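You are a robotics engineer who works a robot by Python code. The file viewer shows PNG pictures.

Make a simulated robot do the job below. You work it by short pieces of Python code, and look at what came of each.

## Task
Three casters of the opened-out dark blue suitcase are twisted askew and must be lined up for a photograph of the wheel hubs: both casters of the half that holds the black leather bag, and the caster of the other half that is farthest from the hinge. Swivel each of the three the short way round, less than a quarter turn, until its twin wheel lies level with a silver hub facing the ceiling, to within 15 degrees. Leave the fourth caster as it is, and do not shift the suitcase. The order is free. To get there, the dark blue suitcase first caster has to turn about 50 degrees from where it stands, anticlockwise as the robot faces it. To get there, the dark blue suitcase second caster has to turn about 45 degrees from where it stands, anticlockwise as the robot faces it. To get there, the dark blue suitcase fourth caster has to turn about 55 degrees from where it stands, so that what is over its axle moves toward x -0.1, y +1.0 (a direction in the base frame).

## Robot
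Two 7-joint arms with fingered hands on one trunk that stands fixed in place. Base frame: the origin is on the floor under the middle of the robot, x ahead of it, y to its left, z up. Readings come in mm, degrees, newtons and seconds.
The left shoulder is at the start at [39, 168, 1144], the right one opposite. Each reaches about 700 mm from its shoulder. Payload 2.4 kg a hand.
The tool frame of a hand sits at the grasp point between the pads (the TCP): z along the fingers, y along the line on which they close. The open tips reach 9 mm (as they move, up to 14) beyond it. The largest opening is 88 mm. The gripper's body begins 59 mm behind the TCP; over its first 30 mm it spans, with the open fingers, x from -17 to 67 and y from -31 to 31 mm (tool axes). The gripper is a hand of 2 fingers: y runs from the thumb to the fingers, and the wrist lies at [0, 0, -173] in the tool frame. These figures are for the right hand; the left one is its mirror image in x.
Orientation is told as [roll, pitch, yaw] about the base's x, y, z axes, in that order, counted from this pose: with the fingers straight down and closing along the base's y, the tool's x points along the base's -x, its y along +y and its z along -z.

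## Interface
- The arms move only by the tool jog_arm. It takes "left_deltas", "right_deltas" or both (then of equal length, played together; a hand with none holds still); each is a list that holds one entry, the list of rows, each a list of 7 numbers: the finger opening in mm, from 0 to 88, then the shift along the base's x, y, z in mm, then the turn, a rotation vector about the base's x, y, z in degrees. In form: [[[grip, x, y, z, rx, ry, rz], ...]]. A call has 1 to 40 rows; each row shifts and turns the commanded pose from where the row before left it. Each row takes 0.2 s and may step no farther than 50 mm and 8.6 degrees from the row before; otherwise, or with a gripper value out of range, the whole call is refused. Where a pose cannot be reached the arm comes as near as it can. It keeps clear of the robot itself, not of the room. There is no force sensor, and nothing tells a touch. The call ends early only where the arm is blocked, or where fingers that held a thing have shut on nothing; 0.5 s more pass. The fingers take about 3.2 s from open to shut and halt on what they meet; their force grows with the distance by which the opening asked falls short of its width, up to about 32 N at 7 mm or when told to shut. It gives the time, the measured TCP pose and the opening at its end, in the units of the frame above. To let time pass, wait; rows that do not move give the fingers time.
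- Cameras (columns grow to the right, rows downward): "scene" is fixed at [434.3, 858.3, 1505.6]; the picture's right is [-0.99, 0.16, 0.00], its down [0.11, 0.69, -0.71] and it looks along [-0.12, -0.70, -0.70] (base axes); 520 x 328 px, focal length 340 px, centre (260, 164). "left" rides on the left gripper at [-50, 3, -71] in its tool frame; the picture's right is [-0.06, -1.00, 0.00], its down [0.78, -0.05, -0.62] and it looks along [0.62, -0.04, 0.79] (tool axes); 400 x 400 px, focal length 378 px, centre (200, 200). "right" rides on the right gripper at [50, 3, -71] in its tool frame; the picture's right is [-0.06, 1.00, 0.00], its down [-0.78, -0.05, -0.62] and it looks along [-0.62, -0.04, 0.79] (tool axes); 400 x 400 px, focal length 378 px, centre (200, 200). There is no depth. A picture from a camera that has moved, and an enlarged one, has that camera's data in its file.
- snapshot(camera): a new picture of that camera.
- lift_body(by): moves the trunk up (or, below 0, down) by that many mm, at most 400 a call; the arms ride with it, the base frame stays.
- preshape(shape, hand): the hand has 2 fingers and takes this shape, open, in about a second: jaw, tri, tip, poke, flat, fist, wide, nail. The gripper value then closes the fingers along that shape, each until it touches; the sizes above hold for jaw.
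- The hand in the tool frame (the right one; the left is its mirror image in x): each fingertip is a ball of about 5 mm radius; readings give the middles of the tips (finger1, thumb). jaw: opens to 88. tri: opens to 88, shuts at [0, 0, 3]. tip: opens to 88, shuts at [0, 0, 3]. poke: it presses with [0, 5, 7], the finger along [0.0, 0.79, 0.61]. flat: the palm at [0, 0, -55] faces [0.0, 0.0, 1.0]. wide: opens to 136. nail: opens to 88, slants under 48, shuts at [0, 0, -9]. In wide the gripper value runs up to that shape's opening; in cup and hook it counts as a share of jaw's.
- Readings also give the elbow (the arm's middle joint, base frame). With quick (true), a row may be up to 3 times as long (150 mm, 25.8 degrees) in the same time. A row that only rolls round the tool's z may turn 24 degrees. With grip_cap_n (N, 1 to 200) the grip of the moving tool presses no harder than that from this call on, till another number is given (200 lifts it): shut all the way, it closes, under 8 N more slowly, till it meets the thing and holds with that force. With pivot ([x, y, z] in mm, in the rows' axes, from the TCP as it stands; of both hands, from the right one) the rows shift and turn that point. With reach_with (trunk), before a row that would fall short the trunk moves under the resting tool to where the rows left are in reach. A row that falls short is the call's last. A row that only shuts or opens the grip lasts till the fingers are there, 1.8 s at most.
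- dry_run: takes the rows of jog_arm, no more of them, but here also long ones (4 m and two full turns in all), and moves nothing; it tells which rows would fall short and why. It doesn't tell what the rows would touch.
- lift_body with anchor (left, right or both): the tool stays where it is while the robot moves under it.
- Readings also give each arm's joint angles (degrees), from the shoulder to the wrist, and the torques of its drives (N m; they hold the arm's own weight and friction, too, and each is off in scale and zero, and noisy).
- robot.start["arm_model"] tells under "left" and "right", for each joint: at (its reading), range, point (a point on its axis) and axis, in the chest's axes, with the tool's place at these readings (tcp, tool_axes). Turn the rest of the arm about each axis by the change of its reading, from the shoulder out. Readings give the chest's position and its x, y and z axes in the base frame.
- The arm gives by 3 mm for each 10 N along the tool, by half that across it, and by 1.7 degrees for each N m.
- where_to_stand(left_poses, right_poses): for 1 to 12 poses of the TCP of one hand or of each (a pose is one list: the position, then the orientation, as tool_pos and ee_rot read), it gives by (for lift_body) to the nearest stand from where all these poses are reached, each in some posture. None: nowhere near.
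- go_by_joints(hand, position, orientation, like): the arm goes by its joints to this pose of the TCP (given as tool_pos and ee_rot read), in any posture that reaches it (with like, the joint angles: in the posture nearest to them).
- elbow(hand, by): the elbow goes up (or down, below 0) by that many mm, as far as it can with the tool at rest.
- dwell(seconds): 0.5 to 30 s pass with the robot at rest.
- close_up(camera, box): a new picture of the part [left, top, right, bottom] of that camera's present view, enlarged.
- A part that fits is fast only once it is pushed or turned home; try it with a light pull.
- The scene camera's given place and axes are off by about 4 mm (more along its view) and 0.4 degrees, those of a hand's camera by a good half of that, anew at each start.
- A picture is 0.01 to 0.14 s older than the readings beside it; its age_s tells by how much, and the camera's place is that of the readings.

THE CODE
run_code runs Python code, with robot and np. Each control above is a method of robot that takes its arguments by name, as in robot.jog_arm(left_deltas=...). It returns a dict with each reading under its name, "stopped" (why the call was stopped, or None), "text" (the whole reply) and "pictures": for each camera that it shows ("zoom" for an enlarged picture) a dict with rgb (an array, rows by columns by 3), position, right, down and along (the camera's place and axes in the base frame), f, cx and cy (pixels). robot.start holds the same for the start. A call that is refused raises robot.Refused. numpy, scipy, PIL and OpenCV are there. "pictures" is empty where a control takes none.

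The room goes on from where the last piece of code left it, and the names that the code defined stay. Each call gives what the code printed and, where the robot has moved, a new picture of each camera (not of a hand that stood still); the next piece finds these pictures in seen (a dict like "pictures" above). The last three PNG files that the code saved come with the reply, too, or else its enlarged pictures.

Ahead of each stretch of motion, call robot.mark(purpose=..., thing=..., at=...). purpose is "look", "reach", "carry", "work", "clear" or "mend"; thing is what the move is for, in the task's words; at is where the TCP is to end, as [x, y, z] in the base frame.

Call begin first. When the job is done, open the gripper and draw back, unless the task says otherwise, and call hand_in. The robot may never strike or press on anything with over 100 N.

Request:
begin()

```text
The code runs in /workdir/runs/start0.
time_s: 0.0
left_tool_pos: [232.3, 342.7, 1075.0]
left_ee_rot: [-0.1, 0.1, 0.1]
left_gripper_width: 87.9
left_shape: jaw
left_fingertips: [[-0.1, 49.2, 4.1], [0.0, -50.3, 3.3]]
left_joint angles: [-53.5, 81.7, 87.2, 128.0, 105.2, -115.4, 123.4]
left_joint torques: [1.84, 3.84, 2.96, -0.58, -0.01, 0.01, 0.02]
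left_elbow: [32.5, 437.4, 1139.7]
right_tool_pos: [353.1, 58.3, 1062.8]
right_ee_rot: [-0.2, -0.1, 0.1]
right_gripper_width: 88.1
right_shape: jaw
right_fingertips: [[-0.3, 48.6, 4.1], [0.0, -49.5, 3.4]]
right_joint angles: [89.6, 5.2, -64.5, 94.0, 86.6, -115.3, -3.1]
right_joint torques: [7.7, -0.95, 2.78, 0.81, -0.04, 0.07, -0.14]
right_elbow: [309.2, -167.4, 1134.2]
trunk travel left (down, up): [-374.0, 476.0]
chest position: [22.3, 1.2, 1144.0]
chest axes: [[0.997, 0.0003, -0.0778], [-0.0004, 1.0, -0.0018], [0.0778, 0.0018, 0.997]]
at 0 s; pictures: scene, right, left
```

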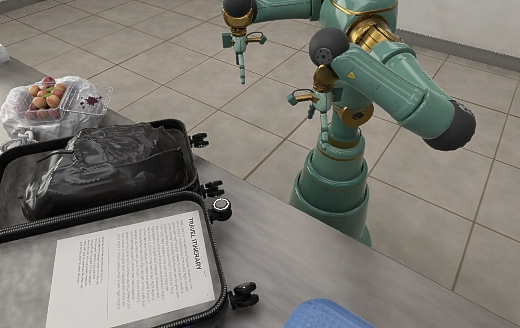

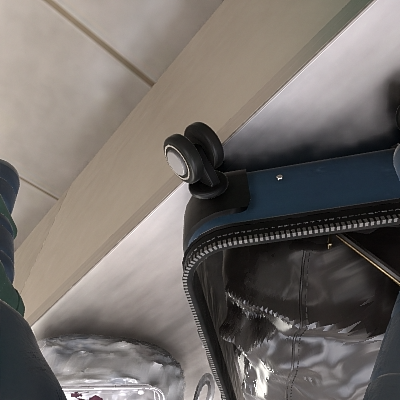

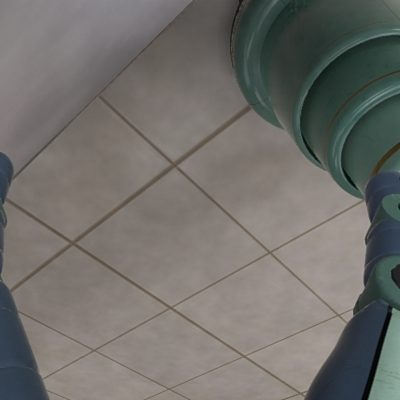

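```python
from PIL import Image
import json
print(robot.start.keys())
print(robot.start['arm_model'])
for k,p in robot.start['pictures'].items():
    print(k,{a:b for a,b in p.items() if a!='rgb'})
z=robot.close_up(camera='scene',box=[170,115,260,235]); Z1=z['pictures']['zoom']; print(z['text']); print({a:b for a,b in Z1.items() if a!='rgb'},Z1['rgb'].shape)
z=robot.close_up(camera='scene',box=[205,265,285,325]); Z2=z['pictures']['zoom']
z=robot.close_up(camera='right',box=[145,105,265,225]); Z3=z['pictures']['zoom']
```

```text
dict_keys(['stopped', 'text', 'time_s', 'left_tool_pos', 'left_ee_rot', 'left_gripper_width', 'left_shape', 'left_fingertips', 'left_joint angles', 'left_joint torques', 'left_elbow', 'right_tool_pos', 'right_ee_rot', 'right_gripper_width', 'right_shape', 'right_fingertips', 'right_joint angles', 'right_joint torques', 'right_elbow', 'trunk travel left (down, up)', 'chest position', 'chest axes', 'pictures', 'arm_model'])
{'left': {'at': [-53.53, 81.75, 87.22, 128.04, 105.23, -115.38, 123.38], 'range': [[-66.0, 170.0], [-23.0, 147.0], [-147.0, 147.0], [2.0, 144.0], [-164.0, 164.0], [-115.0, 115.0], [-172.0, 172.0]], 'point': [[16.7, 101.7, 0.4], [16.7, 165.8, 0.5], [7.3, 246.1, -6.3], [8.1, 437.3, -7.0], [76.9, 421.4, 39.3], [198.9, 336.9, 121.7], [203.2, 337.1, 66.9]], 'axis': [[0.0001, -1.0, -0.0018], [0.5967, 0.0015, -0.8025], [0.1153, -0.9898, 0.0839], [0.5575, -0.0054, -0.8301], [-0.7185, 0.4977, -0.4858], [-0.5477, -0.8354, -0.0459], [-0.0793, -0.0028, 0.9968]], 'slides': [False, False, False, False, False, False, False], 'tcp': [212.6, 337.4, -50.8], 'tool_axes': [[-0.9969, -0.0008, -0.0793], [-0.001, 1.0, 0.0027], [0.0793, 0.0028, -0.9968]]}, 'right': {'at': [89.57, 5.2, -64.51, 94.04, 86.55, -115.28, -3.09], 'range': [[-66.0, 170.0], [-23.0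, 147.0], [-147.0, 147.0], [2.0, 144.0], [-164.0, 164.0], [-115.0, 115.0], [-172.0, 172.0]], 'point': [[16.7, -105.8, 0.0], [16.7, -169.8, -0.1], [97.5, -177.2, -0.5], [288.3, -169.7, 10.5], [316.9, -98.3, 45.6], [319.1, 54.8, 118.7], [323.5, 54.9, 63.9]], 'axis': [[0.0001, -1.0, -0.0018], [-0.0047, 0.0018, -1.0], [0.9959, -0.0906, -0.0048], [-0.0347, -0.4302, 0.9021], [0.0135, 0.9023, 0.4309], [0.9954, -0.053, 0.0798], [0.08, 0.0015, -0.9968]], 'slides': [False, False, False, False, False, False, False], 'tcp': [333.0, 55.1, -53.8], 'tool_axes': [[-0.9968, -0.001, -0.08], [-0.0011, 1.0, 0.0015], [0.08, 0.0015, -0.9968]]}}
scene {'position': array([ 434.3,  858.3, 1505.6]), 'right': array([-0.9868,  0.1617,  0.    ]), 'down': array([ 0.1133,  0.6914, -0.7135]), 'along': array([-0.1154, -0.7041, -0.7006]), 'f': 340.5, 'cx': 260.0, 'cy': 164.0, 'age_s': 0.036}
right {'position': array([ 302.4,   61.4, 1134.5]), 'right': array([ 0.0615,  0.9981, -0.0023]), 'down': array([ 0.7851, -0.047 ,  0.6176]), 'along': array([ 0.6162, -0.0398, -0.7866]), 'f': 378.5, 'cx': 200.0, 'cy': 200.0, 'age_s': 0.025}
left {'position': array([ 282.3,  344.5, 1146.3]), 'right': array([ 6.28e-02, -9.98e-01,  4.00e-04]), 'down': array([-0.7838, -0.0491,  0.6191]), 'along': array([-0.6178, -0.0392, -0.7853]), 'f': 378.5, 'cx': 200.0, 'cy': 200.0, 'age_s': 0.028}
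2.73 times; it has an f, cx and cy of its own
{'position': array([ 434.3,  858.3, 1505.6]), 'right': array([-0.9868,  0.1617,  0.    ]), 'down': array([ 0.1133,  0.6914, -0.7135]), 'along': array([-0.1154, -0.7041, -0.7006]), 'f': 930.7, 'cx': 383.0, 'cy': 133.9, 'age_s': 0.036} (328, 520, 3)
at 0 s; pictures: 002_zoom.png, 003_zoom.png, 004_zoom.png
```

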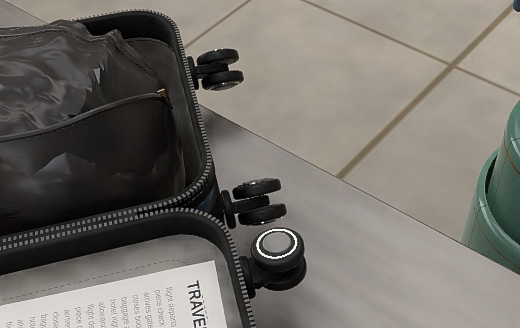

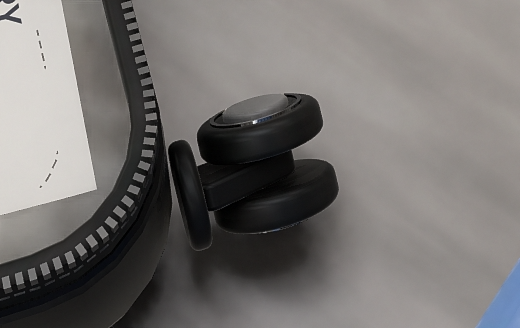

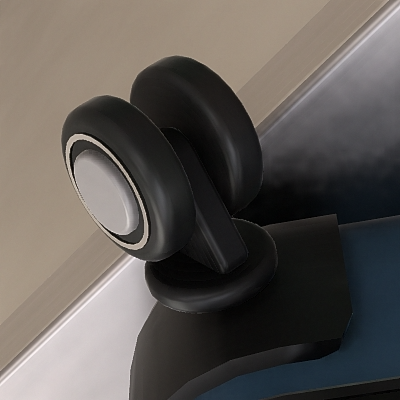

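```python
def cu(cam,cx,cy,w,h=None):
    h=h or w
    z=robot.close_up(camera=cam,box=[cx-w/2,cy-h/2,cx+w/2,cy+h/2]); 
    return z['pictures']['zoom']
S1=cu('scene',198,141,60,38); S2=cu('scene',212,190,60,38); S3=cu('scene',218,208,60,38)
for s in (S1,S2,S3,Z2,Z3): print(s['f'],s['cx'],s['cy'])
```

```text
2939.0 795.2 362.5
2939.0 674.3 -60.4
2939.0 622.5 -215.8
1861.4 342.0 -552.1
1261.8 183.3 316.7
at 0 s; pictures: 005_zoom.png, 006_zoom.png, 007_zoom.png
```

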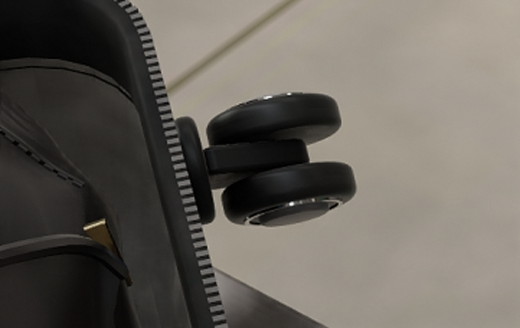

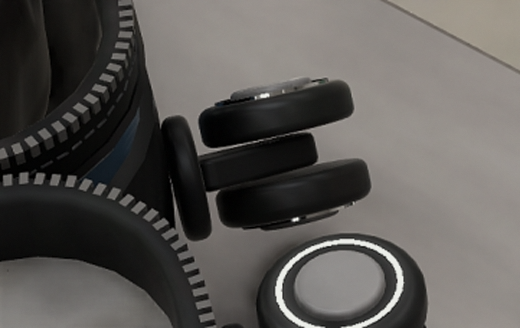

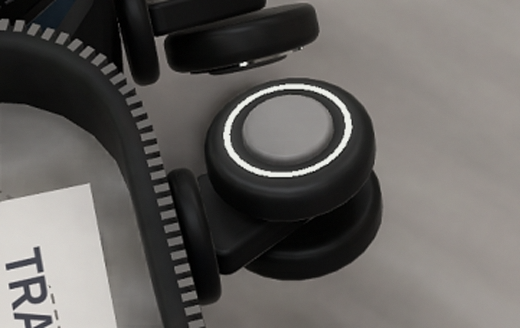

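```python
def ray(p,u,v):
    d=np.array(p['along'])+np.array(p['right'])*(u-p['cx'])/p['f']+np.array(p['down'])*(v-p['cy'])/p['f']
    return np.array(p['position']),d/np.linalg.norm(d)
def proj(p,X):
    X=np.atleast_2d(X)-np.array(p['position'])
    z=X@np.array(p['along'])
    return np.stack([p['cx']+p['f']*(X@np.array(p['right']))/z,p['cy']+p['f']*(X@np.array(p['down']))/z],-1)
def tri(*rs):
    A=np.zeros((3,3));b=np.zeros(3)
    for o,d in rs:
        M=np.eye(3)-np.outer(d,d);A+=M;b+=M@o
    X=np.linalg.solve(A,b)
    return X,[np.linalg.norm(np.cross(X-o,d)) for o,d in rs]
def onz(p,u,v,z):
    o,d=ray(p,u,v);return o+d*(z-o[2])/d[2]
np.set_printoptions(precision=1,suppress=True)
print('wheel c',tri(ray(S1,282,158),ray(Z3,163,159)))
print('plate',tri(ray(S1,196,170),ray(Z3,212,266)))
z0=tri(ray(S1,196,170),ray(Z3,212,266))[0][2]
for s,u,v in ((S2,187,177),(S3,195,236),(Z2,190,195)): print(onz(s,u,v,z0))
R2=cu('right',360,130,80)
Image.fromarray(robot.start['pictures']['scene']['rgb']).resize((1560,984),Image.LANCZOS).save('sc.png')
Image.fromarray(robot.start['pictures']['right']['rgb']).resize((1000,1000),Image.LANCZOS).save('r.png')
```

```text
wheel c (array([485.9,  43.8, 826.8]), [np.float64(0.625045821136435), np.float64(0.6250458211365874)])
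plate (array([515.7,  56.4, 836.7]), [np.float64(1.5299715716800937), np.float64(1.5299715716800524)])
[484.9 262.8 836.7]
[471.9 345.4 836.7]
[441.5 560.2 836.7]
at 0 s; pictures: sc.png, r.png
```

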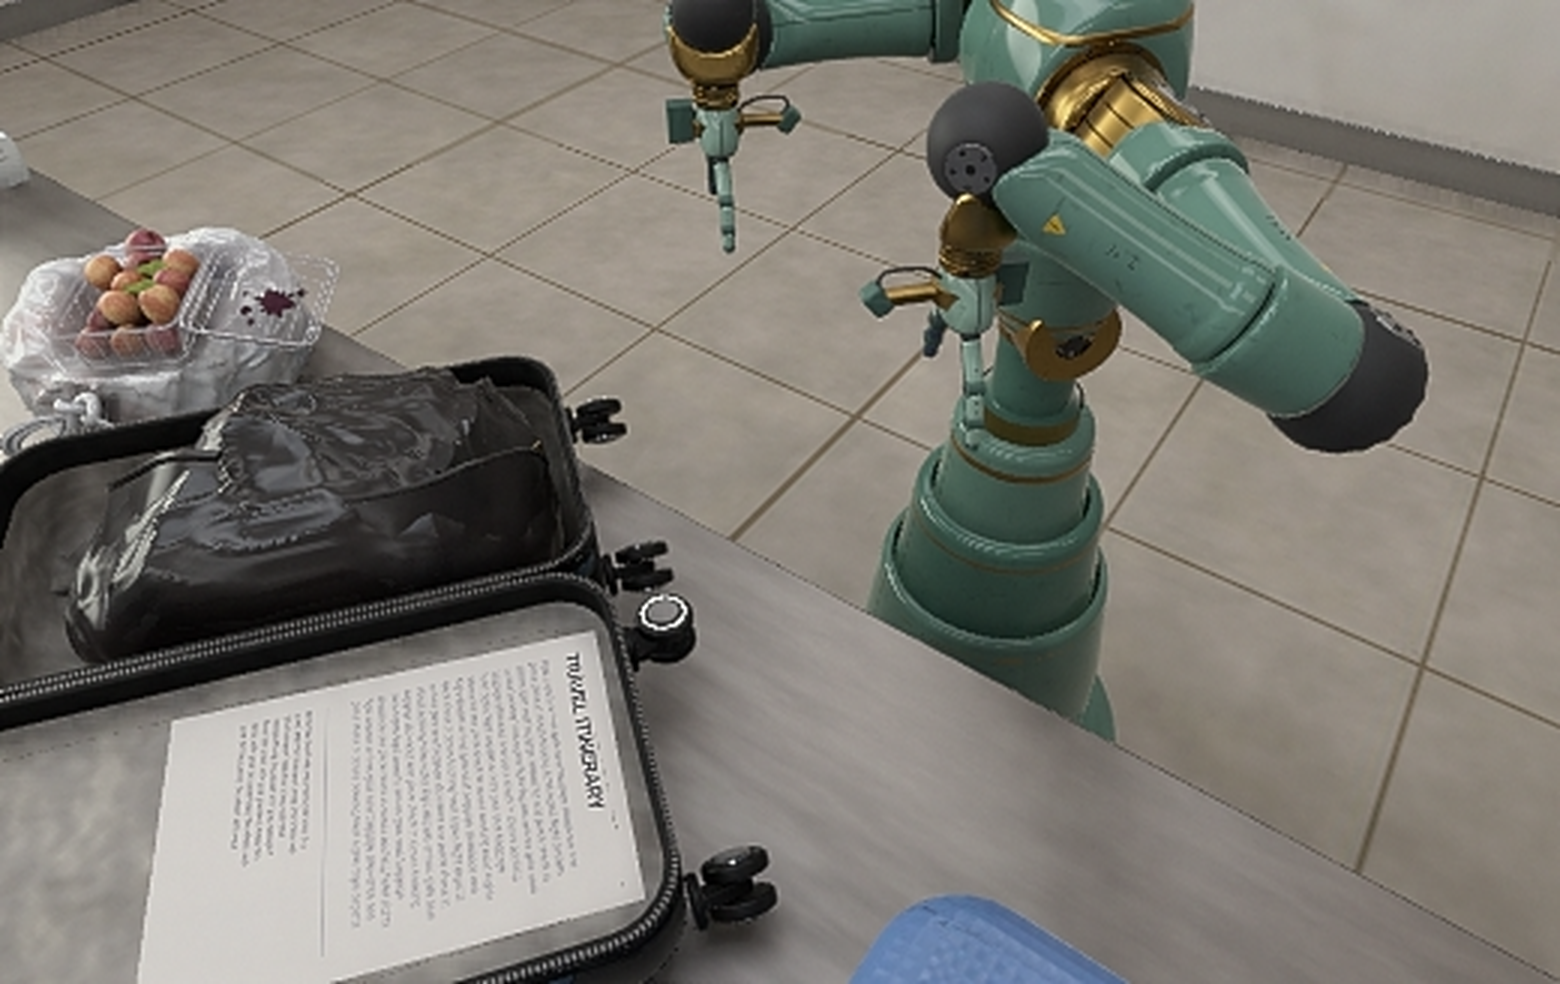

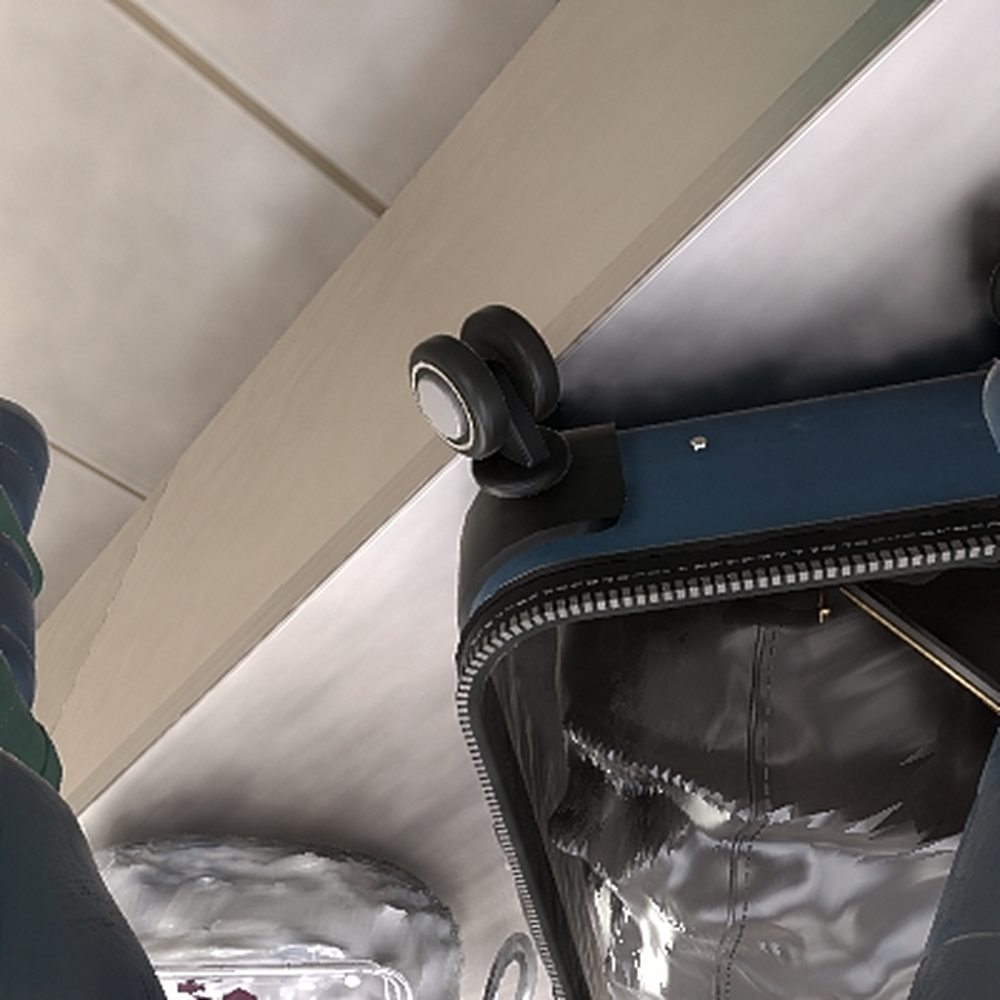

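```python
import cv2
from PIL import ImageDraw
def show(p,name,s=2,gam=0.55,grid=True,pts=None,box=None):
    im=(255*(p['rgb']/255.)**gam).astype(np.uint8)
    im=Image.fromarray(im).resize((im.shape[1]*s,im.shape[0]*s),Image.BICUBIC)
    d=ImageDraw.Draw(im)
    if grid:
        for u in range(0,p['rgb'].shape[1],50):
            for v in range(0,p['rgb'].shape[0],50):
                d.line([u*s-4,v*s,u*s+4,v*s],fill=(0,255,0));d.line([u*s,v*s-4,u*s,v*s+4],fill=(0,255,0))
    if pts is not None:
        for P,c in pts:
            for u,v in P: d.ellipse([u*s-1,v*s-1,u*s+1,v*s+1],fill=c)
    if box: im=im.crop([b*s for b in box])
    if name: im.save(name)
    return im
show(Z3,'a.png',grid=False);show(S1,'b.png',grid=False);show(Z2,'c.png',grid=False)
```

```text
at 0 s; pictures: a.png, b.png, c.png
```

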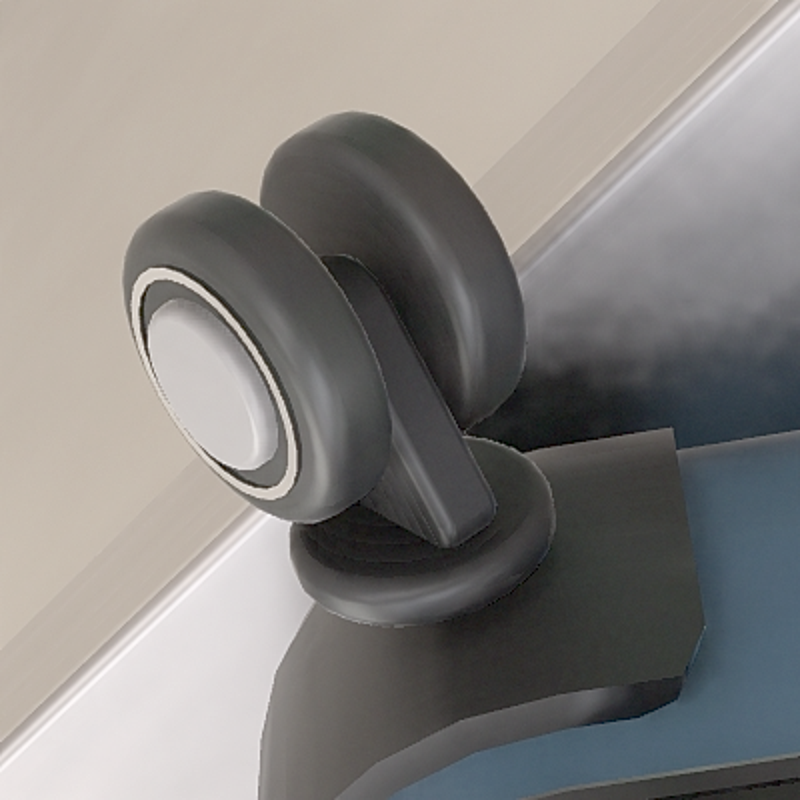

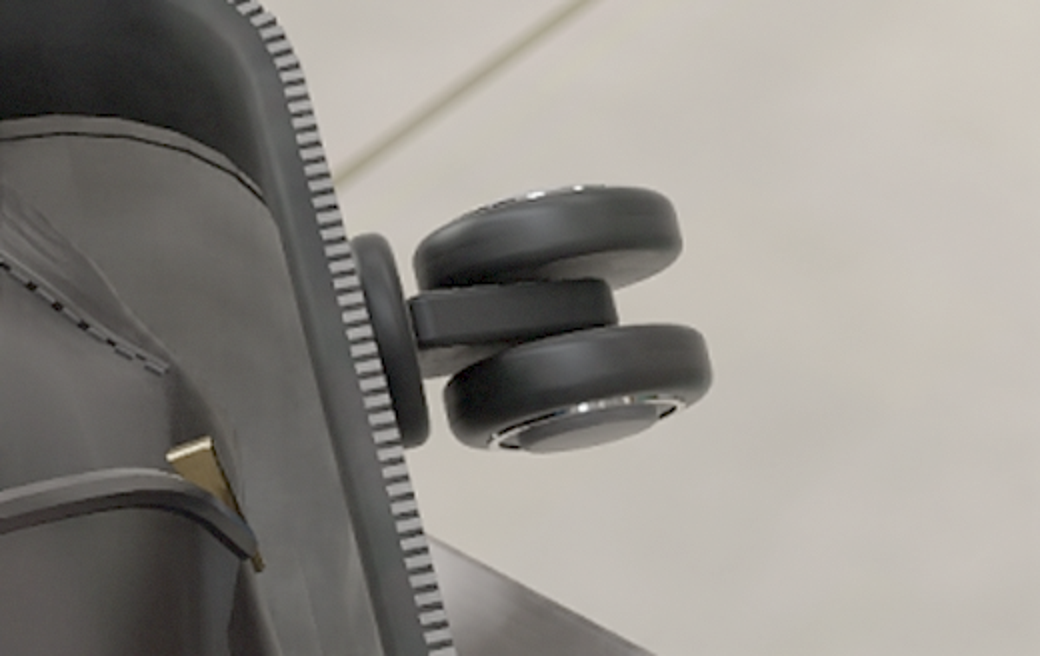

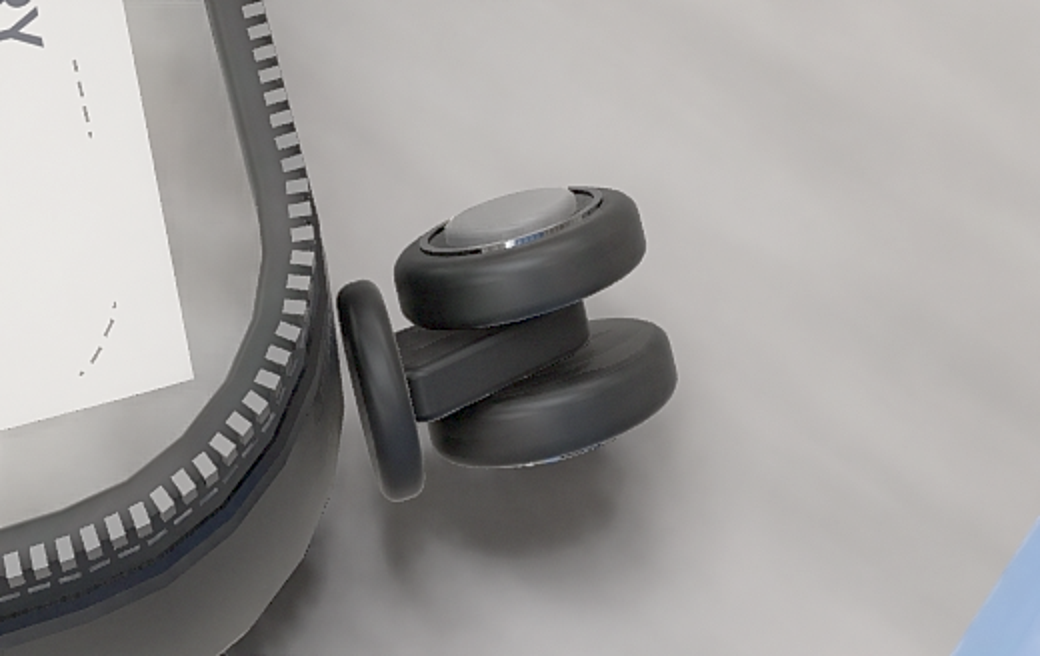

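```python
show(S2,'a.png',grid=False);show(S3,'b.png',grid=False)
```

```text
at 0 s; pictures: a.png, b.png
```

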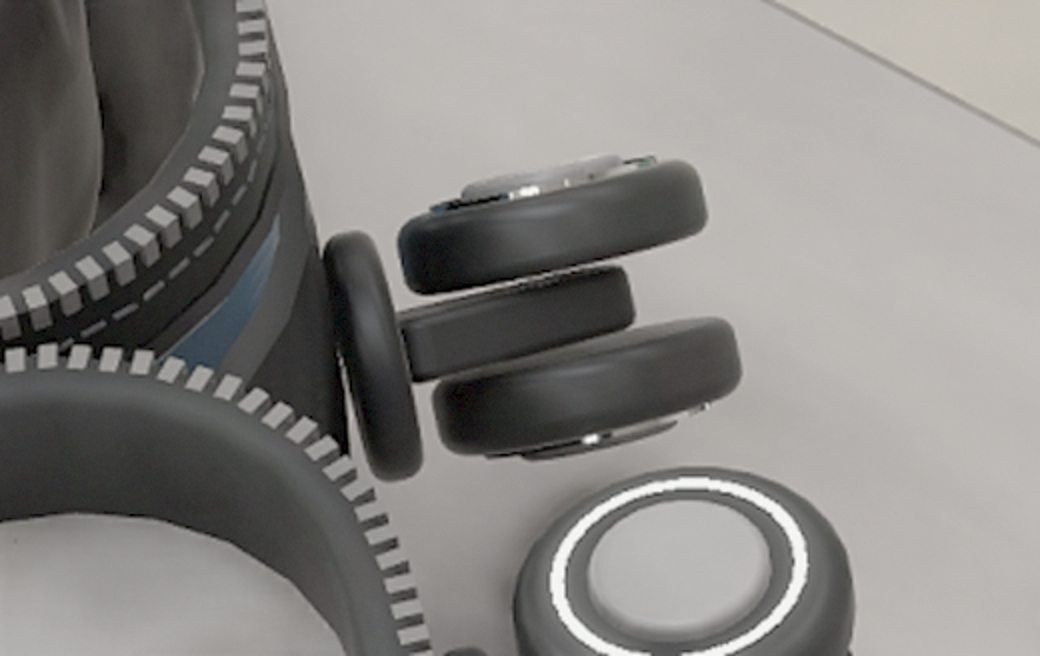

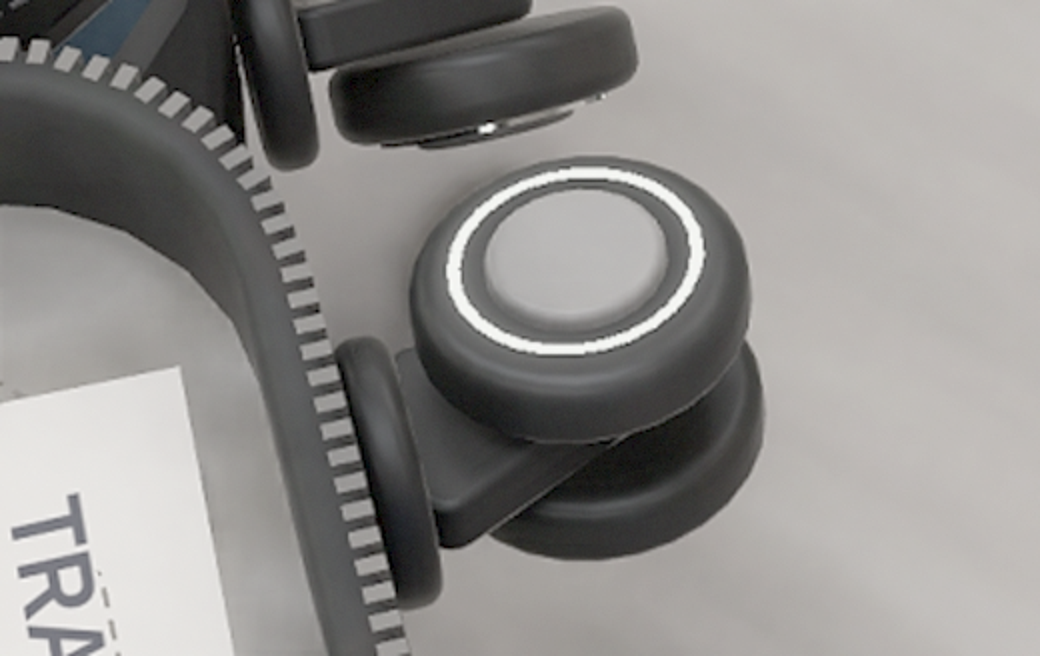

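```python
from scipy.optimize import least_squares
from scipy.spatial.transform import Rotation as Rot
obs=[
(Z3,0,'u',[(123,275),(135,232),(165,207),(215,190),(250,200),(300,237),(345,297),(380,370),(391,430),(383,475),(350,508),(305,524),(270,513)]),
(Z3,0,'l',[(260,190),(275,152),(310,125),(355,111),(400,126),(450,172),(490,225),(517,290),(526,350),(515,390),(480,422)]),
(Z3,0,'p',[(290,545),(300,585),(340,617),(400,627),(470,612),(525,575),(555,520),(540,470),(500,443)]),
(S1,0,'u',[(414,265),(425,240),(460,217),(640,187),(672,203),(683,240),(672,265),(630,284)]),
(S1,0,'l',[(444,400),(455,375),(460,440),(480,449),(690,403),(712,375),(703,338),(670,324)]),
(S1,0,'p',[(370,233),(392,255),(428,420),(415,446)]),
(S2,1,'u',[(398,245),(410,218),(420,293),(680,160),(700,178),(708,215),(695,237),(600,260),(500,283)]),
(S2,1,'l',[(433,400),(445,445),(470,456),(742,370),(730,325),(710,317),(725,395)]),
(S2,1,'p',[(350,231),(325,250),(375,245),(423,450),(400,479),(375,470),(345,370)]),
(S3,2,'u',[(410,300),(430,235),(500,175),(595,155),(680,178),(735,235),(751,300),(735,362),(680,412),(570,443),(480,420),(425,365)]),
(S3,2,'l',[(765,410),(750,475),(690,530),(590,560),(520,550)]),
(S3,2,'p',[(360,337),(340,350),(385,350),(442,580),(420,607)]),
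(Z2,3,'u',[(394,275),(410,245),(405,315),(450,330),(520,321),(600,292),(640,265),(646,240),(635,203),(605,187)]),
(Z2,3,'l',[(430,435),(445,460),(490,468),(640,422),(672,395),(677,370),(665,332),(635,318)]),
(Z2,3,'p',[(355,280),(337,297),(378,292),(424,470),(405,500),(385,495),(355,400)]),
]
ez=np.array([0,0,1.])
def sdf_disc(X,c,a,R,h,r):
    q=X-c; z=q@a; rad=np.linalg.norm(q-z[...,None]*a,axis=-1)
    dx=rad-(R-r); dz=np.abs(z)-(h-r)
    return np.minimum(np.maximum(dx,dz),0)+np.hypot(np.maximum(dx,0),np.maximum(dz,0))-r
def raymin(o,d,c,a,R,h,r):
    t0=(c-o)@d; t=t0+np.linspace(-35,35,281)
    return sdf_disc(o+t[:,None]*d,c,a,R,h,r).min()
def unpack(x):
    m={}; yaw=np.radians(x[3]); m['a']=np.array([np.cos(yaw),np.sin(yaw),0]); m['e']=np.array([-np.sin(yaw),np.cos(yaw),0])
    m['P']=[x[:3]+s*m['e'] for s in (0,x[4],x[5],x[6])]
    m['th']=x[7:11]; m['L'],m['d'],m['R'],m['h'],m['r'],m['s'],m['Rp'],m['hp']=x[11:19]
    return m
def geom(m,i,th=None):
    th=np.radians(m['th'][i] if th is None else th)
    ax=np.cos(th)*ez-np.sin(th)*m['e']; t=-np.cos(th)*m['e']-np.sin(th)*ez
    return m['P'][i]-m['L']*m['a']+m['d']*t,ax,t
def part(m,i,k,th=None):
    C,ax,t=geom(m,i,th)
    if k=='p': return m['P'][i],m['a'],m['Rp'],m['hp'],m['hp']*0.9
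    return C+(m['s'] if k=='u' else -m['s'])*ax,ax,m['R'],m['h'],m['r']
def res(x):
    m=unpack(x); out=[]
    for p,i,k,pts in obs:
        g=part(m,i,k)
        for u,v in pts: out.append(raymin(*ray(p,u/2,v/2),*g))
    return np.array(out)
x0=np.array([515.7,56.4,836.7,8.4,209,292,509,50,45,0,55,32,12,24,6,3,13,20,4])
f=least_squares(res,x0,loss='soft_l1',f_scale=0.5); X0=f.x; M=unpack(X0)
print(X0,np.std(res(X0)));print(M)
for i in range(4): print(geom(M,i))
```

```text
[516.1  55.9 836.3   8.4 209.2 292.9 509.6  51.1  45.7   3.5  52.3  31.7
  12.6  23.7   5.9   3.1  12.4  19.3   4.2] 0.602169978891447
{'a': array([1. , 0.1, 0. ]), 'e': array([-0.1,  1. ,  0. ]), 'P': [array([516.1,  55.9, 836.3]), array([485.5, 262.8, 836.3]), array([473.2, 345.7, 836.3]), array([441.4, 560. , 836.3])], 'th': array([51.1, 45.7,  3.5, 52.3]), 'L': np.float64(31.668021369385347), 'd': np.float64(12.57084421970661), 'R': np.float64(23.675311609415637), 'h': np.float64(5.86402477307431), 'r': np.float64(3.092637925586814), 's': np.float64(12.422335486272084), 'Rp': np.float64(19.3311761721571), 'hp': np.float64(4.174275938218114)}
(array([486. ,  43.4, 826.5]), array([ 0.1, -0.8,  0.6]), array([ 0.1, -0.6, -0.8]))
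(array([455.4, 249.5, 827.3]), array([ 0.1, -0.7,  0.7]), array([ 0.1, -0.7, -0.7]))
(array([443.7, 328.6, 835.5]), array([ 0. , -0.1,  1. ]), array([ 0.1, -1. , -0.1]))
(array([411.2, 547.8, 826.3]), array([ 0.1, -0.8,  0.6]), array([ 0.1, -0.6, -0.8]))
at 0 s; pictures: none, as the robot has not moved
```

```python
SP=robot.start['pictures']
def plane(p,a,b):
    o,d1=ray(p,*a);_,d2=ray(p,*b);n=np.cross(d1,d2);n/=np.linalg.norm(n);return n,n@o
pl=plane(SP['scene'],(586/3,465/3),(1560/3,955/3))
for p,uv in ((SP['right'],(940/2.5,0)),(SP['right'],(80/2.5,820/2.5)),(SP['left'],(192,0)),(SP['left'],(15,178))):
    o,d=ray(p,*uv);print(o+d*(pl[1]-pl[0]@o)/(pl[0]@d))
# zipper rim
pl=plane(S1,(320/2,200/2),(440/2,640/2))
for uv in ((600/2.5,605/2.5),(980/2.5,548/2.5)):
    o,d=ray(SP['right'],*uv);X=o+d*(pl[1]-pl[0]@o)/(pl[0]@d);print('rim',X,(X-M['P'][0])@M['a'])
H1=cu('scene',245,45,130,90);H2=cu('scene',325,95,190,130);B=cu('scene',310,290,130,76)
```

```text
[372.5 198.4 794.7]
[ 829.5 -246.3  778.7]
[218.2 347.  798.5]
[ 34.9 529.7 809.3]
rim [521.1  80.  913.2] 8.46727798605639
rim [503.  196.9 913.7] 7.651475468988991
at 0 s; pictures: 009_zoom.png, 010_zoom.png, 011_zoom.png
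```

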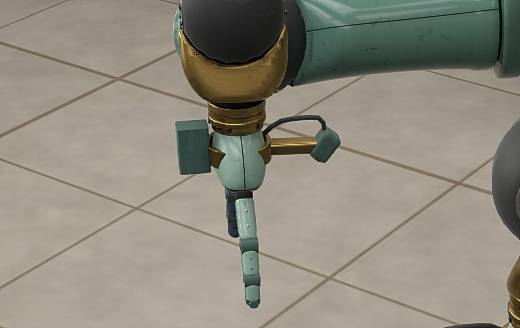

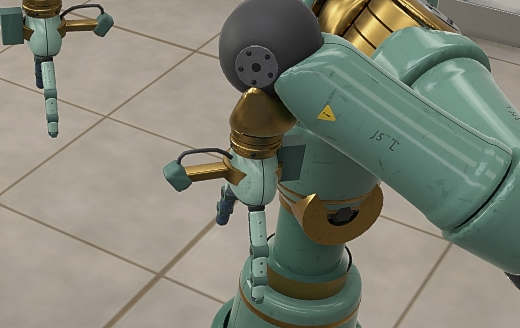

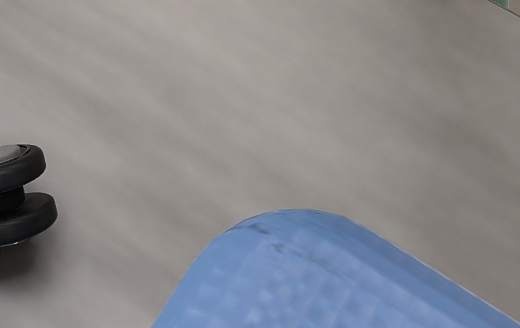

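```python
R0=np.diag([-1.,1,-1])
def Rof(rpy): return Rot.from_euler('xyz',rpy,degrees=True).as_matrix()@R0
def rpy(R): return Rot.from_matrix(R@R0).as_euler('xyz',degrees=True)
def gpose(m,i,th,phi,back=0,depth=2.,flip=False):
    C,ax,t=geom(m,i,th); ph=np.radians(phi)
    z=-ax*np.cos(ph)+m['a']*np.sin(ph); y=t if flip else -t
    R=np.stack([np.cross(y,z),y,z],1)
    return C+m['s']*ax+z*(depth-back),R
def rows_from(poses,grips):
    out=[]
    for (p0,Ra),(p1,Rb),g in zip(poses[:-1],poses[1:],grips):
        out.append([float(g),*map(float,p1-p0),*map(float,Rot.from_matrix(Rb@Ra.T).as_rotvec(degrees=True))])
    return out
def interp(A,B,s):
    rv=Rot.from_matrix(B[1]@A[1].T).as_rotvec()
    return A[0]+(B[0]-A[0])*s,Rot.from_rotvec(rv*s).as_matrix()@A[1]
def cur(r,h): return np.array(r[h+'_tool_pos']),Rof(r[h+'_ee_rot'])
st=robot.start
for phi in (35,45):
  for h,i in (('right',0),('right',1),('left',1),('left',3)):
    th=M['th'][i]
    ps=[cur(st,h),gpose(M,i,th,phi,60),gpose(M,i,th,phi),gpose(M,i,th/2,phi),gpose(M,i,0,phi),gpose(M,i,0,phi,60)]
    r=robot.dry_run(**{h+'_deltas':[rows_from(ps,[62]*5)]})
    print(phi,h,i,r['text'])
E1=cu('scene',215,168,70,44);E2=cu('right',220,150,140)
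show(E1,'a.png',grid=False,gam=0.8);show(E2,'b.png',grid=False,gam=0.8)
```

```text
35 right 0 every row is in reach
right fingertips at the last pose, as now bent (base frame): [[447.0, 82.0, 895.0], [461.0, -15.0, 895.0]]
35 right 1 right hand would fall short: row 4, 5 (row 4: joint 2 at its end (1 is at the shoulder); short by 6.0 mm and 19.0 degrees; no clear posture reaches the last pose from here; it does with the tool turned by [12.0, 2.0, 9.0] degrees about the base axes; with reach_with the robot looks for a place from which the rows are in reach)
right fingertips at the last pose, as now bent (base frame): [[417.0, 289.0, 895.0], [431.0, 192.0, 895.0]]
35 left 1 left hand would fall short: row 1, 2, 3, 4, 5 (row 1: joint 1, 7 at its end (1 is at the shoulder); short by 80.0 mm and 14.0 degrees; another posture of the arm reaches the last pose; with reach_with the robot looks for a place from which the rows are in reach)
left fingertips at the last pose, as now bent (base frame): [[417.0, 287.0, 895.0], [432.0, 189.0, 895.0]]
35 left 3 left hand would fall short: row 2, 3 (row 2: joint 1, 7 at its end (1 is at the shoulder); short by 51.0 mm and 0.0 degrees; another posture of the arm reaches the last pose; with reach_with the robot looks for a place from which the rows are in reach)
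left fingertips at the last pose, as now bent (base frame): [[373.0, 584.0, 895.0], [388.0, 486.0, 895.0]]
45 right 0 every row is in reach
right fingertips at the last pose, as now bent (base frame): [[440.0, 81.0, 889.0], [454.0, -16.0, 889.0]]
45 right 1 right hand would fall short: row 4, 5 (row 4: joint 2 at its end (1 is at the shoulder); short by 5.0 mm and 17.0 degrees; no clear posture reaches the last pose from here; it does with the tool turned by [6.0, 12.0, 8.0] degrees about the base axes; with reach_with the robot looks for a place from which the rows are in reach)
right fingertips at the last pose, as now bent (base frame): [[410.0, 288.0, 889.0], [423.0, 191.0, 889.0]]
45 left 1 left hand would fall short: row 1, 2, 3, 4, 5 (row 1: joint 1, 7 at its end (1 is at the shoulder); short by 92.0 mm and 18.0 degrees; another posture of the arm reaches the last pose; with reach_with the robot looks for a place from which the rows are in reach)
left fingertips at the last pose, as now bent (base frame): [[410.0, 286.0, 889.0], [425.0, 188.0, 889.0]]
45 left 3 left hand would fall short: row 2, 3, 4 (row 2: joint 1, 7 at its end (1 is at the shoulder); short by 61.0 mm and 1.0 degrees; another posture of the arm reaches the last pose; with reach_with the robot looks for a place from which the rows are in reach)
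left fingertips at the last pose, as now bent (base frame): [[366.0, 583.0, 889.0], [380.0, 485.0, 889.0]]
at 0 s; pictures: scene, a.png, b.png
```

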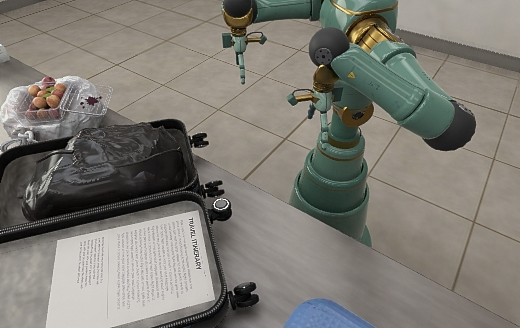

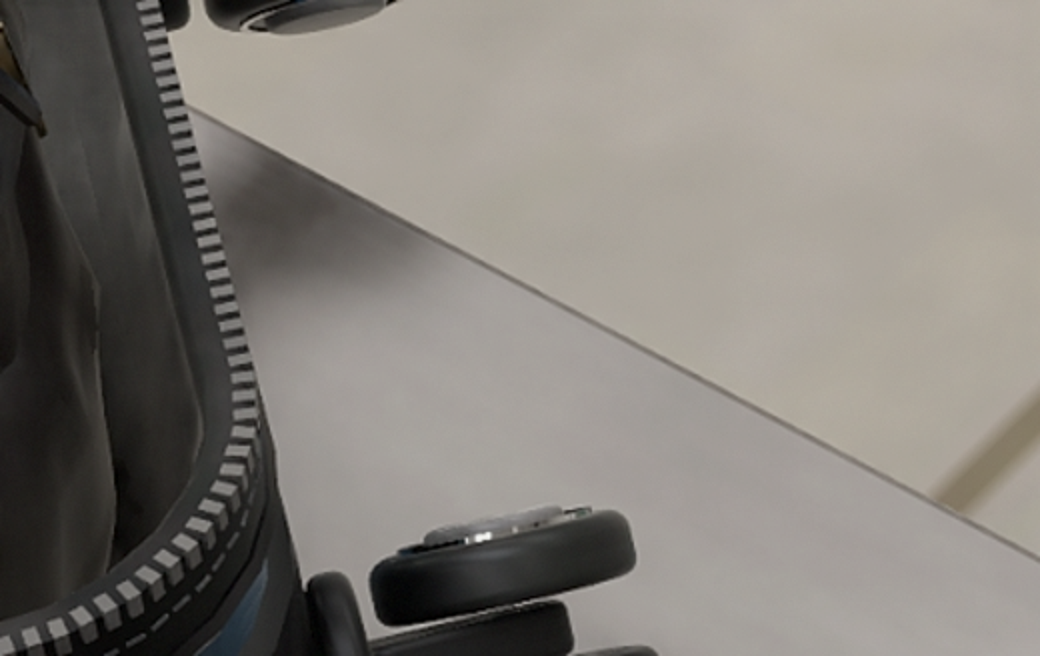

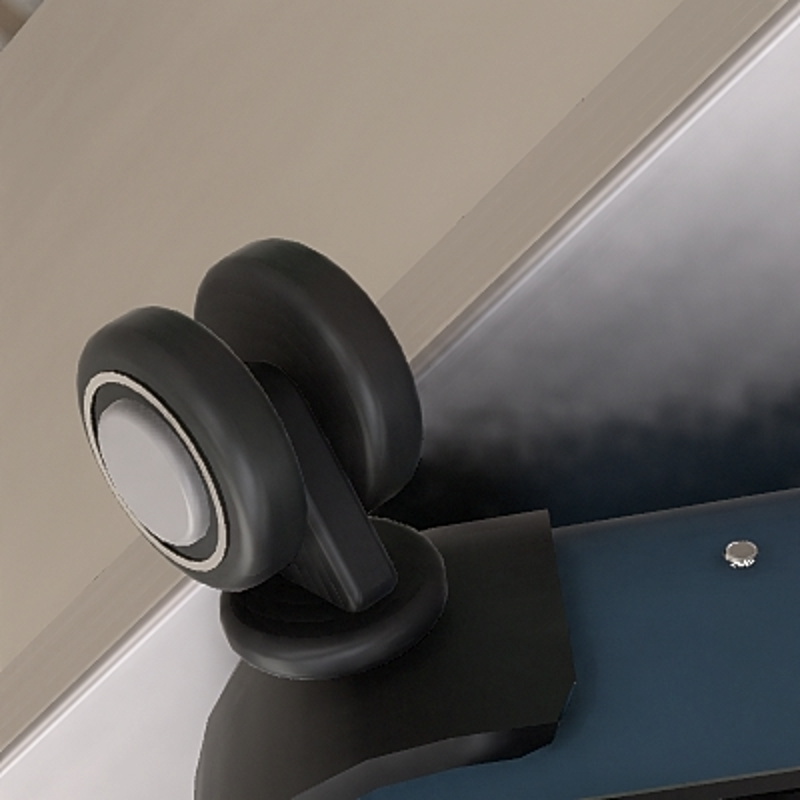

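```python
pl=plane(E1,(190/2,106/2),(1038/2,558/2))
for uv in ((420/2,368/2),(790/2,5/2),(2/2,757/2)):
    o,d=ray(E2,*uv);print('edge',o+d*(pl[1]-pl[0]@o)/(pl[0]@d))
AM=st['arm_model']
def fk(h,q,r=None):
    r=r or st; a=AM[h]; R=np.eye(3);p=np.zeros(3);pts=[]
    for j in range(7):
        ax=np.array(a['axis'][j]);pt=np.array(a['point'][j]);pts.append(R@pt+p)
        Rj=Rot.from_rotvec(ax/np.linalg.norm(ax)*np.radians(q[j]-a['at'][j])).as_matrix()
        p=p+R@(pt-Rj@pt);R=R@Rj
    Cx=np.array(r['chest axes']).T;c=np.array(r['chest position'])
    return Cx@(R@np.array(a['tcp'])+p)+c,Cx@R@np.array(a['tool_axes']).T,[Cx@x+c for x in pts]
def ik(h,pose,q0,r=None,w=0.02):
    rg=np.array(AM[h]['range'])
    def f(q):
        p,R,_=fk(h,q,r);return np.r_[p-pose[0],3*Rot.from_matrix(R@pose[1].T).as_rotvec(degrees=True),w*(q-q0)]
    s=least_squares(f,np.clip(q0,rg[:,0]+1,rg[:,1]-1),bounds=(rg[:,0],rg[:,1]));return s.x,np.linalg.norm(f(s.x)[:6])
print(fk('left',st['left_joint angles'])[0])
for phi in (35,45):
  for i in (1,3):
   for sg in (1,-1):
    h='left';th=M['th'][i];c0=cur(st,h);pre=gpose(M,i,th,phi,60,flip=True)
    mid=((c0[0]+pre[0])/2+[0,0,30],Rot.from_rotvec([0,0,sg*90],degrees=True).as_matrix()@c0[1])
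    zz=c0[1][:,2]+pre[1][:,2];zz/=np.linalg.norm(zz)
    mid=(mid[0],Rot.align_vectors([zz],[mid[1][:,2]])[0].as_matrix()@mid[1])
    ps=[c0,mid,pre]+[gpose(M,i,t_,phi,b,flip=True) for t_,b in ((th,0),(th/2,0),(0,0),(0,60))]
    r=robot.dry_run(**{h+'_deltas':[rows_from(ps,[62]*6)]})
    print(phi,h,i,sg,r['text'].split('\n')[0])
```

```text
edge [500.   72.8 791. ]
edge [436.9 134.2 790.3]
edge [588.3 -16.3 789.1]
[ 230.1  338.9 1076.2]
35 left 1 1 left hand would fall short: row 1, 2, 3, 4, 5, 6 (row 1: joint 7 at its end (1 is at the shoulder); short by 77.0 mm and 50.0 degrees; another posture of the arm reaches the last pose; with reach_with the robot looks for a place from which the rows are in reach)
35 left 1 -1 left hand would fall short: row 2, 3, 4, 5 (row 2: the arm would meet the other arm; short by 100.0 mm and 56.0 degrees; another posture of the arm reaches the last pose; with reach_with the robot looks for a place from which the rows are in reach)
35 left 3 1 left hand would fall short: row 1, 2 (row 1: joint 6, 7 at its end (1 is at the shoulder); short by 29.0 mm and 21.0 degrees; another posture of the arm reaches the last pose; with reach_with the robot looks for a place from which the rows are in reach)
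35 left 3 -1 left hand would fall short: row 3, 4 (row 3: joint 1 at its end (1 is at the shoulder); short by 44.0 mm and 0.0 degrees; another posture of the arm reaches the last pose; with reach_with the robot looks for a place from which the rows are in reach)
45 left 1 1 left hand would fall short: row 1, 2, 3, 4, 5, 6 (row 1: joint 7 at its end (1 is at the shoulder); short by 74.0 mm and 50.0 degrees; another posture of the arm reaches the last pose; with reach_with the robot looks for a place from which the rows are in reach)
45 left 1 -1 left hand would fall short: row 2, 3, 4, 5 (row 2: joint 1, 2 at its end (1 is at the shoulder); short by 66.0 mm and 37.0 degrees; another posture of the arm reaches the last pose; with reach_with the robot looks for a place from which the rows are in reach)
45 left 3 1 left hand would fall short: row 1 (row 1: joint 6, 7 at its end (1 is at the shoulder); short by 15.0 mm and 12.0 degrees; another posture of the arm reaches the last pose; with reach_with the robot looks for a place from which the rows are in reach)
45 left 3 -1 left hand would fall short: row 3, 4, 5 (row 3: joint 1 at its end (1 is at the shoulder); short by 47.0 mm and 0.0 degrees; another posture of the arm reaches the last pose; with reach_with the robot looks for a place from which the rows are in reach)
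at 0 s; pictures: scene
```

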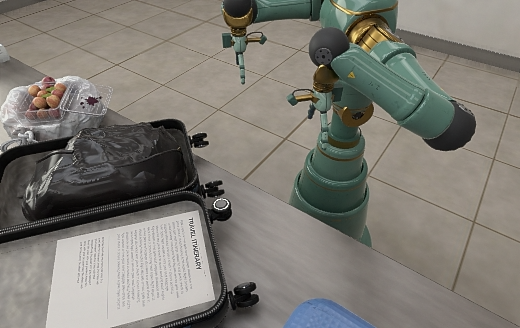

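```python
rng=np.random.default_rng(0)
def margin(h,q):
    rg=np.array(AM[h]['range']);return np.minimum(q-rg[:,0],rg[:,1]-q).min()
def search(h,i,phi,flip,n=25,r=None):
    rg=np.array(AM[h]['range']);th=M['th'][i];out=[]
    for k in range(n):
        q=rng.uniform(rg[:,0],rg[:,1])*0.7+0.3*rg.mean(1);qs=[];ok=True
        for t_,b in ((th,50),(th,0),(th/2,0),(0,0),(0,50)):
            q,e=ik(h,gpose(M,i,t_,phi,b,flip=flip),q,r);qs.append(q)
            if e>1: ok=False;break
        if ok: out.append((min(margin(h,q) for q in qs),qs))
    out.sort(key=lambda x:-x[0]);return out
for h,i,flip in (('left',1,False),('left',1,True),('left',3,False),('left',3,True),('right',1,False)):
    o=search(h,i,40,flip,16)
    print(h,i,flip,len(o))
    for mg,qs in o[:5]: print('  ',round(mg),qs[1],qs[3],'elbow',fk(h,qs[1])[2][3],fk(h,qs[3])[2][3])
```

```text
left 1 False 7
   18 [ 22.   20.2 -29.6  95.8 -29.9 -87.  107. ] [ 14.8  21.3  -4.3 106.9  11.3 -76.4 108. ] elbow [140.1 247.5 903.9] [111.7 263.2 899.4]
   9 [ 36.8  34.6 -55.9  95.8 -11.8 -94.6 126.6] [ 24.8  46.7 -32.4 106.9  22.  -68.  136.8] elbow [178.6 301.7 952.6] [129.3 353.6 967.3]
   0 [ 15.6 -17.3   9.9  95.8 -56.4 -58.3  76. ] [ 22.2 -15.5  27.5 106.9  -7.5 -77.8  66.6] elbow [116.3  91.1 893.7] [143.3 107.2 899.2]
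   0 [  71.3   39.4 -105.    95.8 -164.    93.4  -23.5] [  68.9   60.9  -93.1  106.8 -152.4   54.5  -11. ] elbow [ 244.   318.1 1048.1] [ 178.7  389.8 1074.7]
   0 [  71.3   39.4 -105.    95.8 -164.    93.4  -23.5] [  68.9   60.9  -93.1  106.8 -152.4   54.5  -11. ] elbow [ 244.   318.1 1048.1] [ 178.7  389.8 1074.7]
left 1 True 7
   24 [ 16.5   6.7 -14.1  95.8 -41.3 -77.9 -85.7] [ 15.4   5.6   8.5 106.8   3.7 -78.6 -89.1] elbow [121.7 192.  885.3] [117.2 197.5 884.5]
   21 [ 20.1  16.8 -25.4  95.8 -33.  -84.9 -76.4] [ 14.6  16.9  -0.6 106.8   9.3 -77.2 -76.7] elbow [134.4 233.9 897.4] [112.1 245.4 893.2]
   18 [ 21.9  20.  -29.5  95.8 -30.  -86.9 -73.1] [ 14.8  21.1  -4.1 106.8  11.2 -76.4 -72.2] elbow [140.  246.9 903.6] [111.8 262.5 899.1]
   13 [ 28.2  28.1 -41.8  95.8 -21.2 -91.6 -63.5] [ 17.2  33.6 -15.7 106.9  16.8 -73.1 -58.5] elbow [157.9 278.2 925.4] [115.9 310.5 925.3]
   8 [ 51.9  39.7 -77.8  95.8   1.2 -95.9 -39.4] [ 44.3  58.  -61.4 106.9  26.2 -60.8 -25.5] elbow [209.  319.1 995.3] [ 154.3  383.4 1025.8]
left 3 False 10
   36 [ 12.4  27.7  22.2  77.1 -13.5 -42.2  67.2] [ 25.   37.4  35.7  61.4  39.5 -68.8  50.8] elbow [ 97.2 301.8 914.3] [132.3 344.  959.1]
   36 [ 26.9  68.2 -49.8  77.1  -2.2 -49.2 130.9] [ 19.3  70.8 -24.1  61.4  90.3 -35.6  70. ] elbow [ 101.3  410.2 1038.9] [  88.8  418.7 1053.3]
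   36 [ 27.   68.2 -50.   77.1  -2.2 -49.2 131. ] [ 19.4  70.9 -24.2  61.4  90.4 -35.5  70. ] elbow [ 101.5  410.2 1039.1] [  88.9  418.7 1053.6]
   36 [ 27.2  68.3 -50.3  77.1  -2.2 -49.2 131.1] [ 19.5  71.  -24.5  61.4  90.6 -35.4  70. ] elbow [ 101.7  410.3 1039.5] [  88.9  418.9 1053.9]
   31 [ 39.3  70.8 -68.2  77.1  -0.5 -49.3 138.1] [ 28.4  75.  -41.5  61.4  99.5 -30.3  69.2] elbow [ 112.   413.9 1056.1] [  93.4  423.4 1071.2]
left 3 True 7
   49 [  8.2  48.3  -3.6  77.1  -9.2 -46.7 -81.1] [  15.4   52.7   12.4   61.4   62.8  -54.7 -116.4] elbow [ 78.5 367.6 963.9] [ 95.9 385.7 992. ]
   49 [ 14.6  61.6 -27.4  77.1  -5.  -48.6 -61.1] [  14.3   63.8   -6.5   61.4   78.6  -43.4 -111.1] elbow [  87.8  398.7 1009.6] [  87.   408.1 1027.2]
   49 [ 61.1  71.6 -98.3  77.1   2.  -49.2 -31.9] [  46.9   78.   -68.8   61.4  111.4  -24.9 -114. ] elbow [ 129.6  415.  1078.8] [ 101.1  426.1 1089.8]
   9 [ 80.6   6.5 126.1  77.1  10.4 -33.7  92.4] [ 94.4  31.8 134.5  61.4 -64.4 -53.5 162. ] elbow [ 293.6  219.8 1064.3] [ 258.3  326.2 1123.9]
   6 [ 75.1   3.1 117.9  77.1   8.  -32.5 105. ] [ 89.1  27.9 126.5  61.4 -56.2 -59.1 165.8] elbow [ 288.4  205.8 1042.5] [ 265.   313.2 1106.1]
right 1 False 0
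at 0 s; pictures: none, as the robot has not moved
```

```python
PHI=40
def ease(n):
    w=np.ones(n)
    if n>=6: w[[0,-1]]=0.4;w[[1,-2]]=0.8
    elif n>=3: w[[0,-1]]=0.6
    return np.r_[0,np.cumsum(w)]/w.sum()
def line(A,B,vmax=30,wmax=7.5):
    D=np.linalg.norm(B[0]-A[0]);W=np.degrees(Rot.from_matrix(B[1]@A[1].T).magnitude());n=1
    while np.diff(ease(n)).max()*max(D/vmax,W/wmax)>1:n+=1
    return [interp(A,B,s) for s in ease(n)]
def rep(r,h):
    print('stopped',r['stopped'],'t',r['time_s'])
    for k in ('tool_pos','ee_rot','gripper_width','fingertips','joint angles','joint torques','elbow'): print(' ',k,r[h+'_'+k])
    print('  chest',r['chest position'])
pre=gpose(M,0,M['th'][0],PHI,50)
ps=line(cur(st,'right'),pre)
rows=rows_from(ps,np.linspace(88,64,len(ps))[1:])
print(len(rows),robot.dry_run(right_deltas=[rows])['text'])
robot.mark(purpose='reach',thing='dark blue suitcase first caster',at=[float(v) for v in gpose(M,0,M['th'][0],PHI)[0]])
r=robot.jog_arm(right_deltas=[rows]);rep(r,'right');cmdR=pre;print(pre[0],rpy(pre[1]))
```

```text
10 every row is in reach
right fingertips at the last pose, as now bent (base frame): [[457.0, 34.0, 895.0], [466.0, -28.0, 819.0]]
stopped None t 3.1
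  tool_pos [460.0, 0.7, 858.8]
  ee_rot [58.3, -23.7, -24.6]
  gripper_width 63.0
  fingertips [[0.2, 37.0, 4.4], [0.9, -38.3, 4.0]]
  joint angles [46.5, 36.8, -67.7, 97.7, 45.3, -24.4, -19.3]
  joint torques [5.87, 2.14, 2.74, 2.24, -0.11, 0.23, -0.09]
  elbow [199.9, -310.7, 977.7]
  chest [20.7, -0.3, 1145.1]
[461.1   1.  857.3] [ 58.3 -23.8 -24.7]
at 3 s; pictures: scene, right
```

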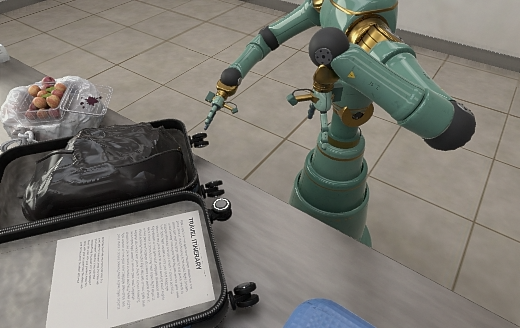

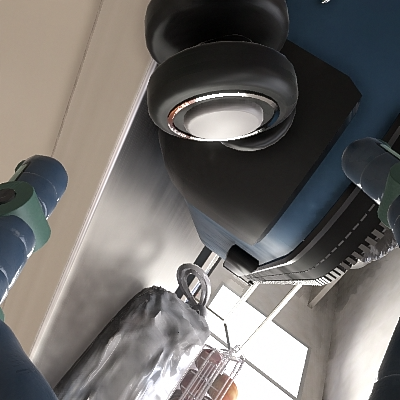

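```python
def discpts(c,a,R,h,r):
    u=np.cross(a,[0.3,0.5,0.8]);u/=np.linalg.norm(u);v=np.cross(a,u)
    A=np.linspace(0,2*np.pi,90)[:,None];out=[]
    for sg in (1,-1):
        for b in np.linspace(0,np.pi/2,7):
            out.append(c+sg*a*(h-r+r*np.sin(b))+(R-r+r*np.cos(b))*(np.cos(A)*u+np.sin(A)*v))
    return np.vstack(out)
def outline(p,g):
    return cv2.convexHull(proj(p,discpts(*g)).astype(np.float32))[:,0]
def ball(p,c,rad=5):
    X=rng.normal(size=(1500,3));X=c+rad*X/np.linalg.norm(X,axis=1)[:,None]
    return cv2.convexHull(proj(p,X).astype(np.float32))[:,0]
def over(p,name,m,cs,r=None,h=None,s=2):
    pts=[]
    for i,th in cs:
        for k,c in (('u',(255,0,0)),('l',(0,255,255)),('p',(255,255,0))): pts.append((outline(p,part(m,i,k,th)),c))
    if r:
        P,R=cur(r,h)
        for t in r[h+'_fingertips']: pts.append((ball(p,P+R@np.array(t)),(0,255,0)))
    show(p,name,s=s,grid=False,pts=pts,gam=0.65)
RA=seen['right'];rA=r
over(RA,'a.png',M,[(0,None)],r,'right')
SA=cu('scene',205,128,70,44);over(SA,'b.png',M,[(0,None)],r,'right')
```

```text
at 3 s; pictures: a.png, b.png
```

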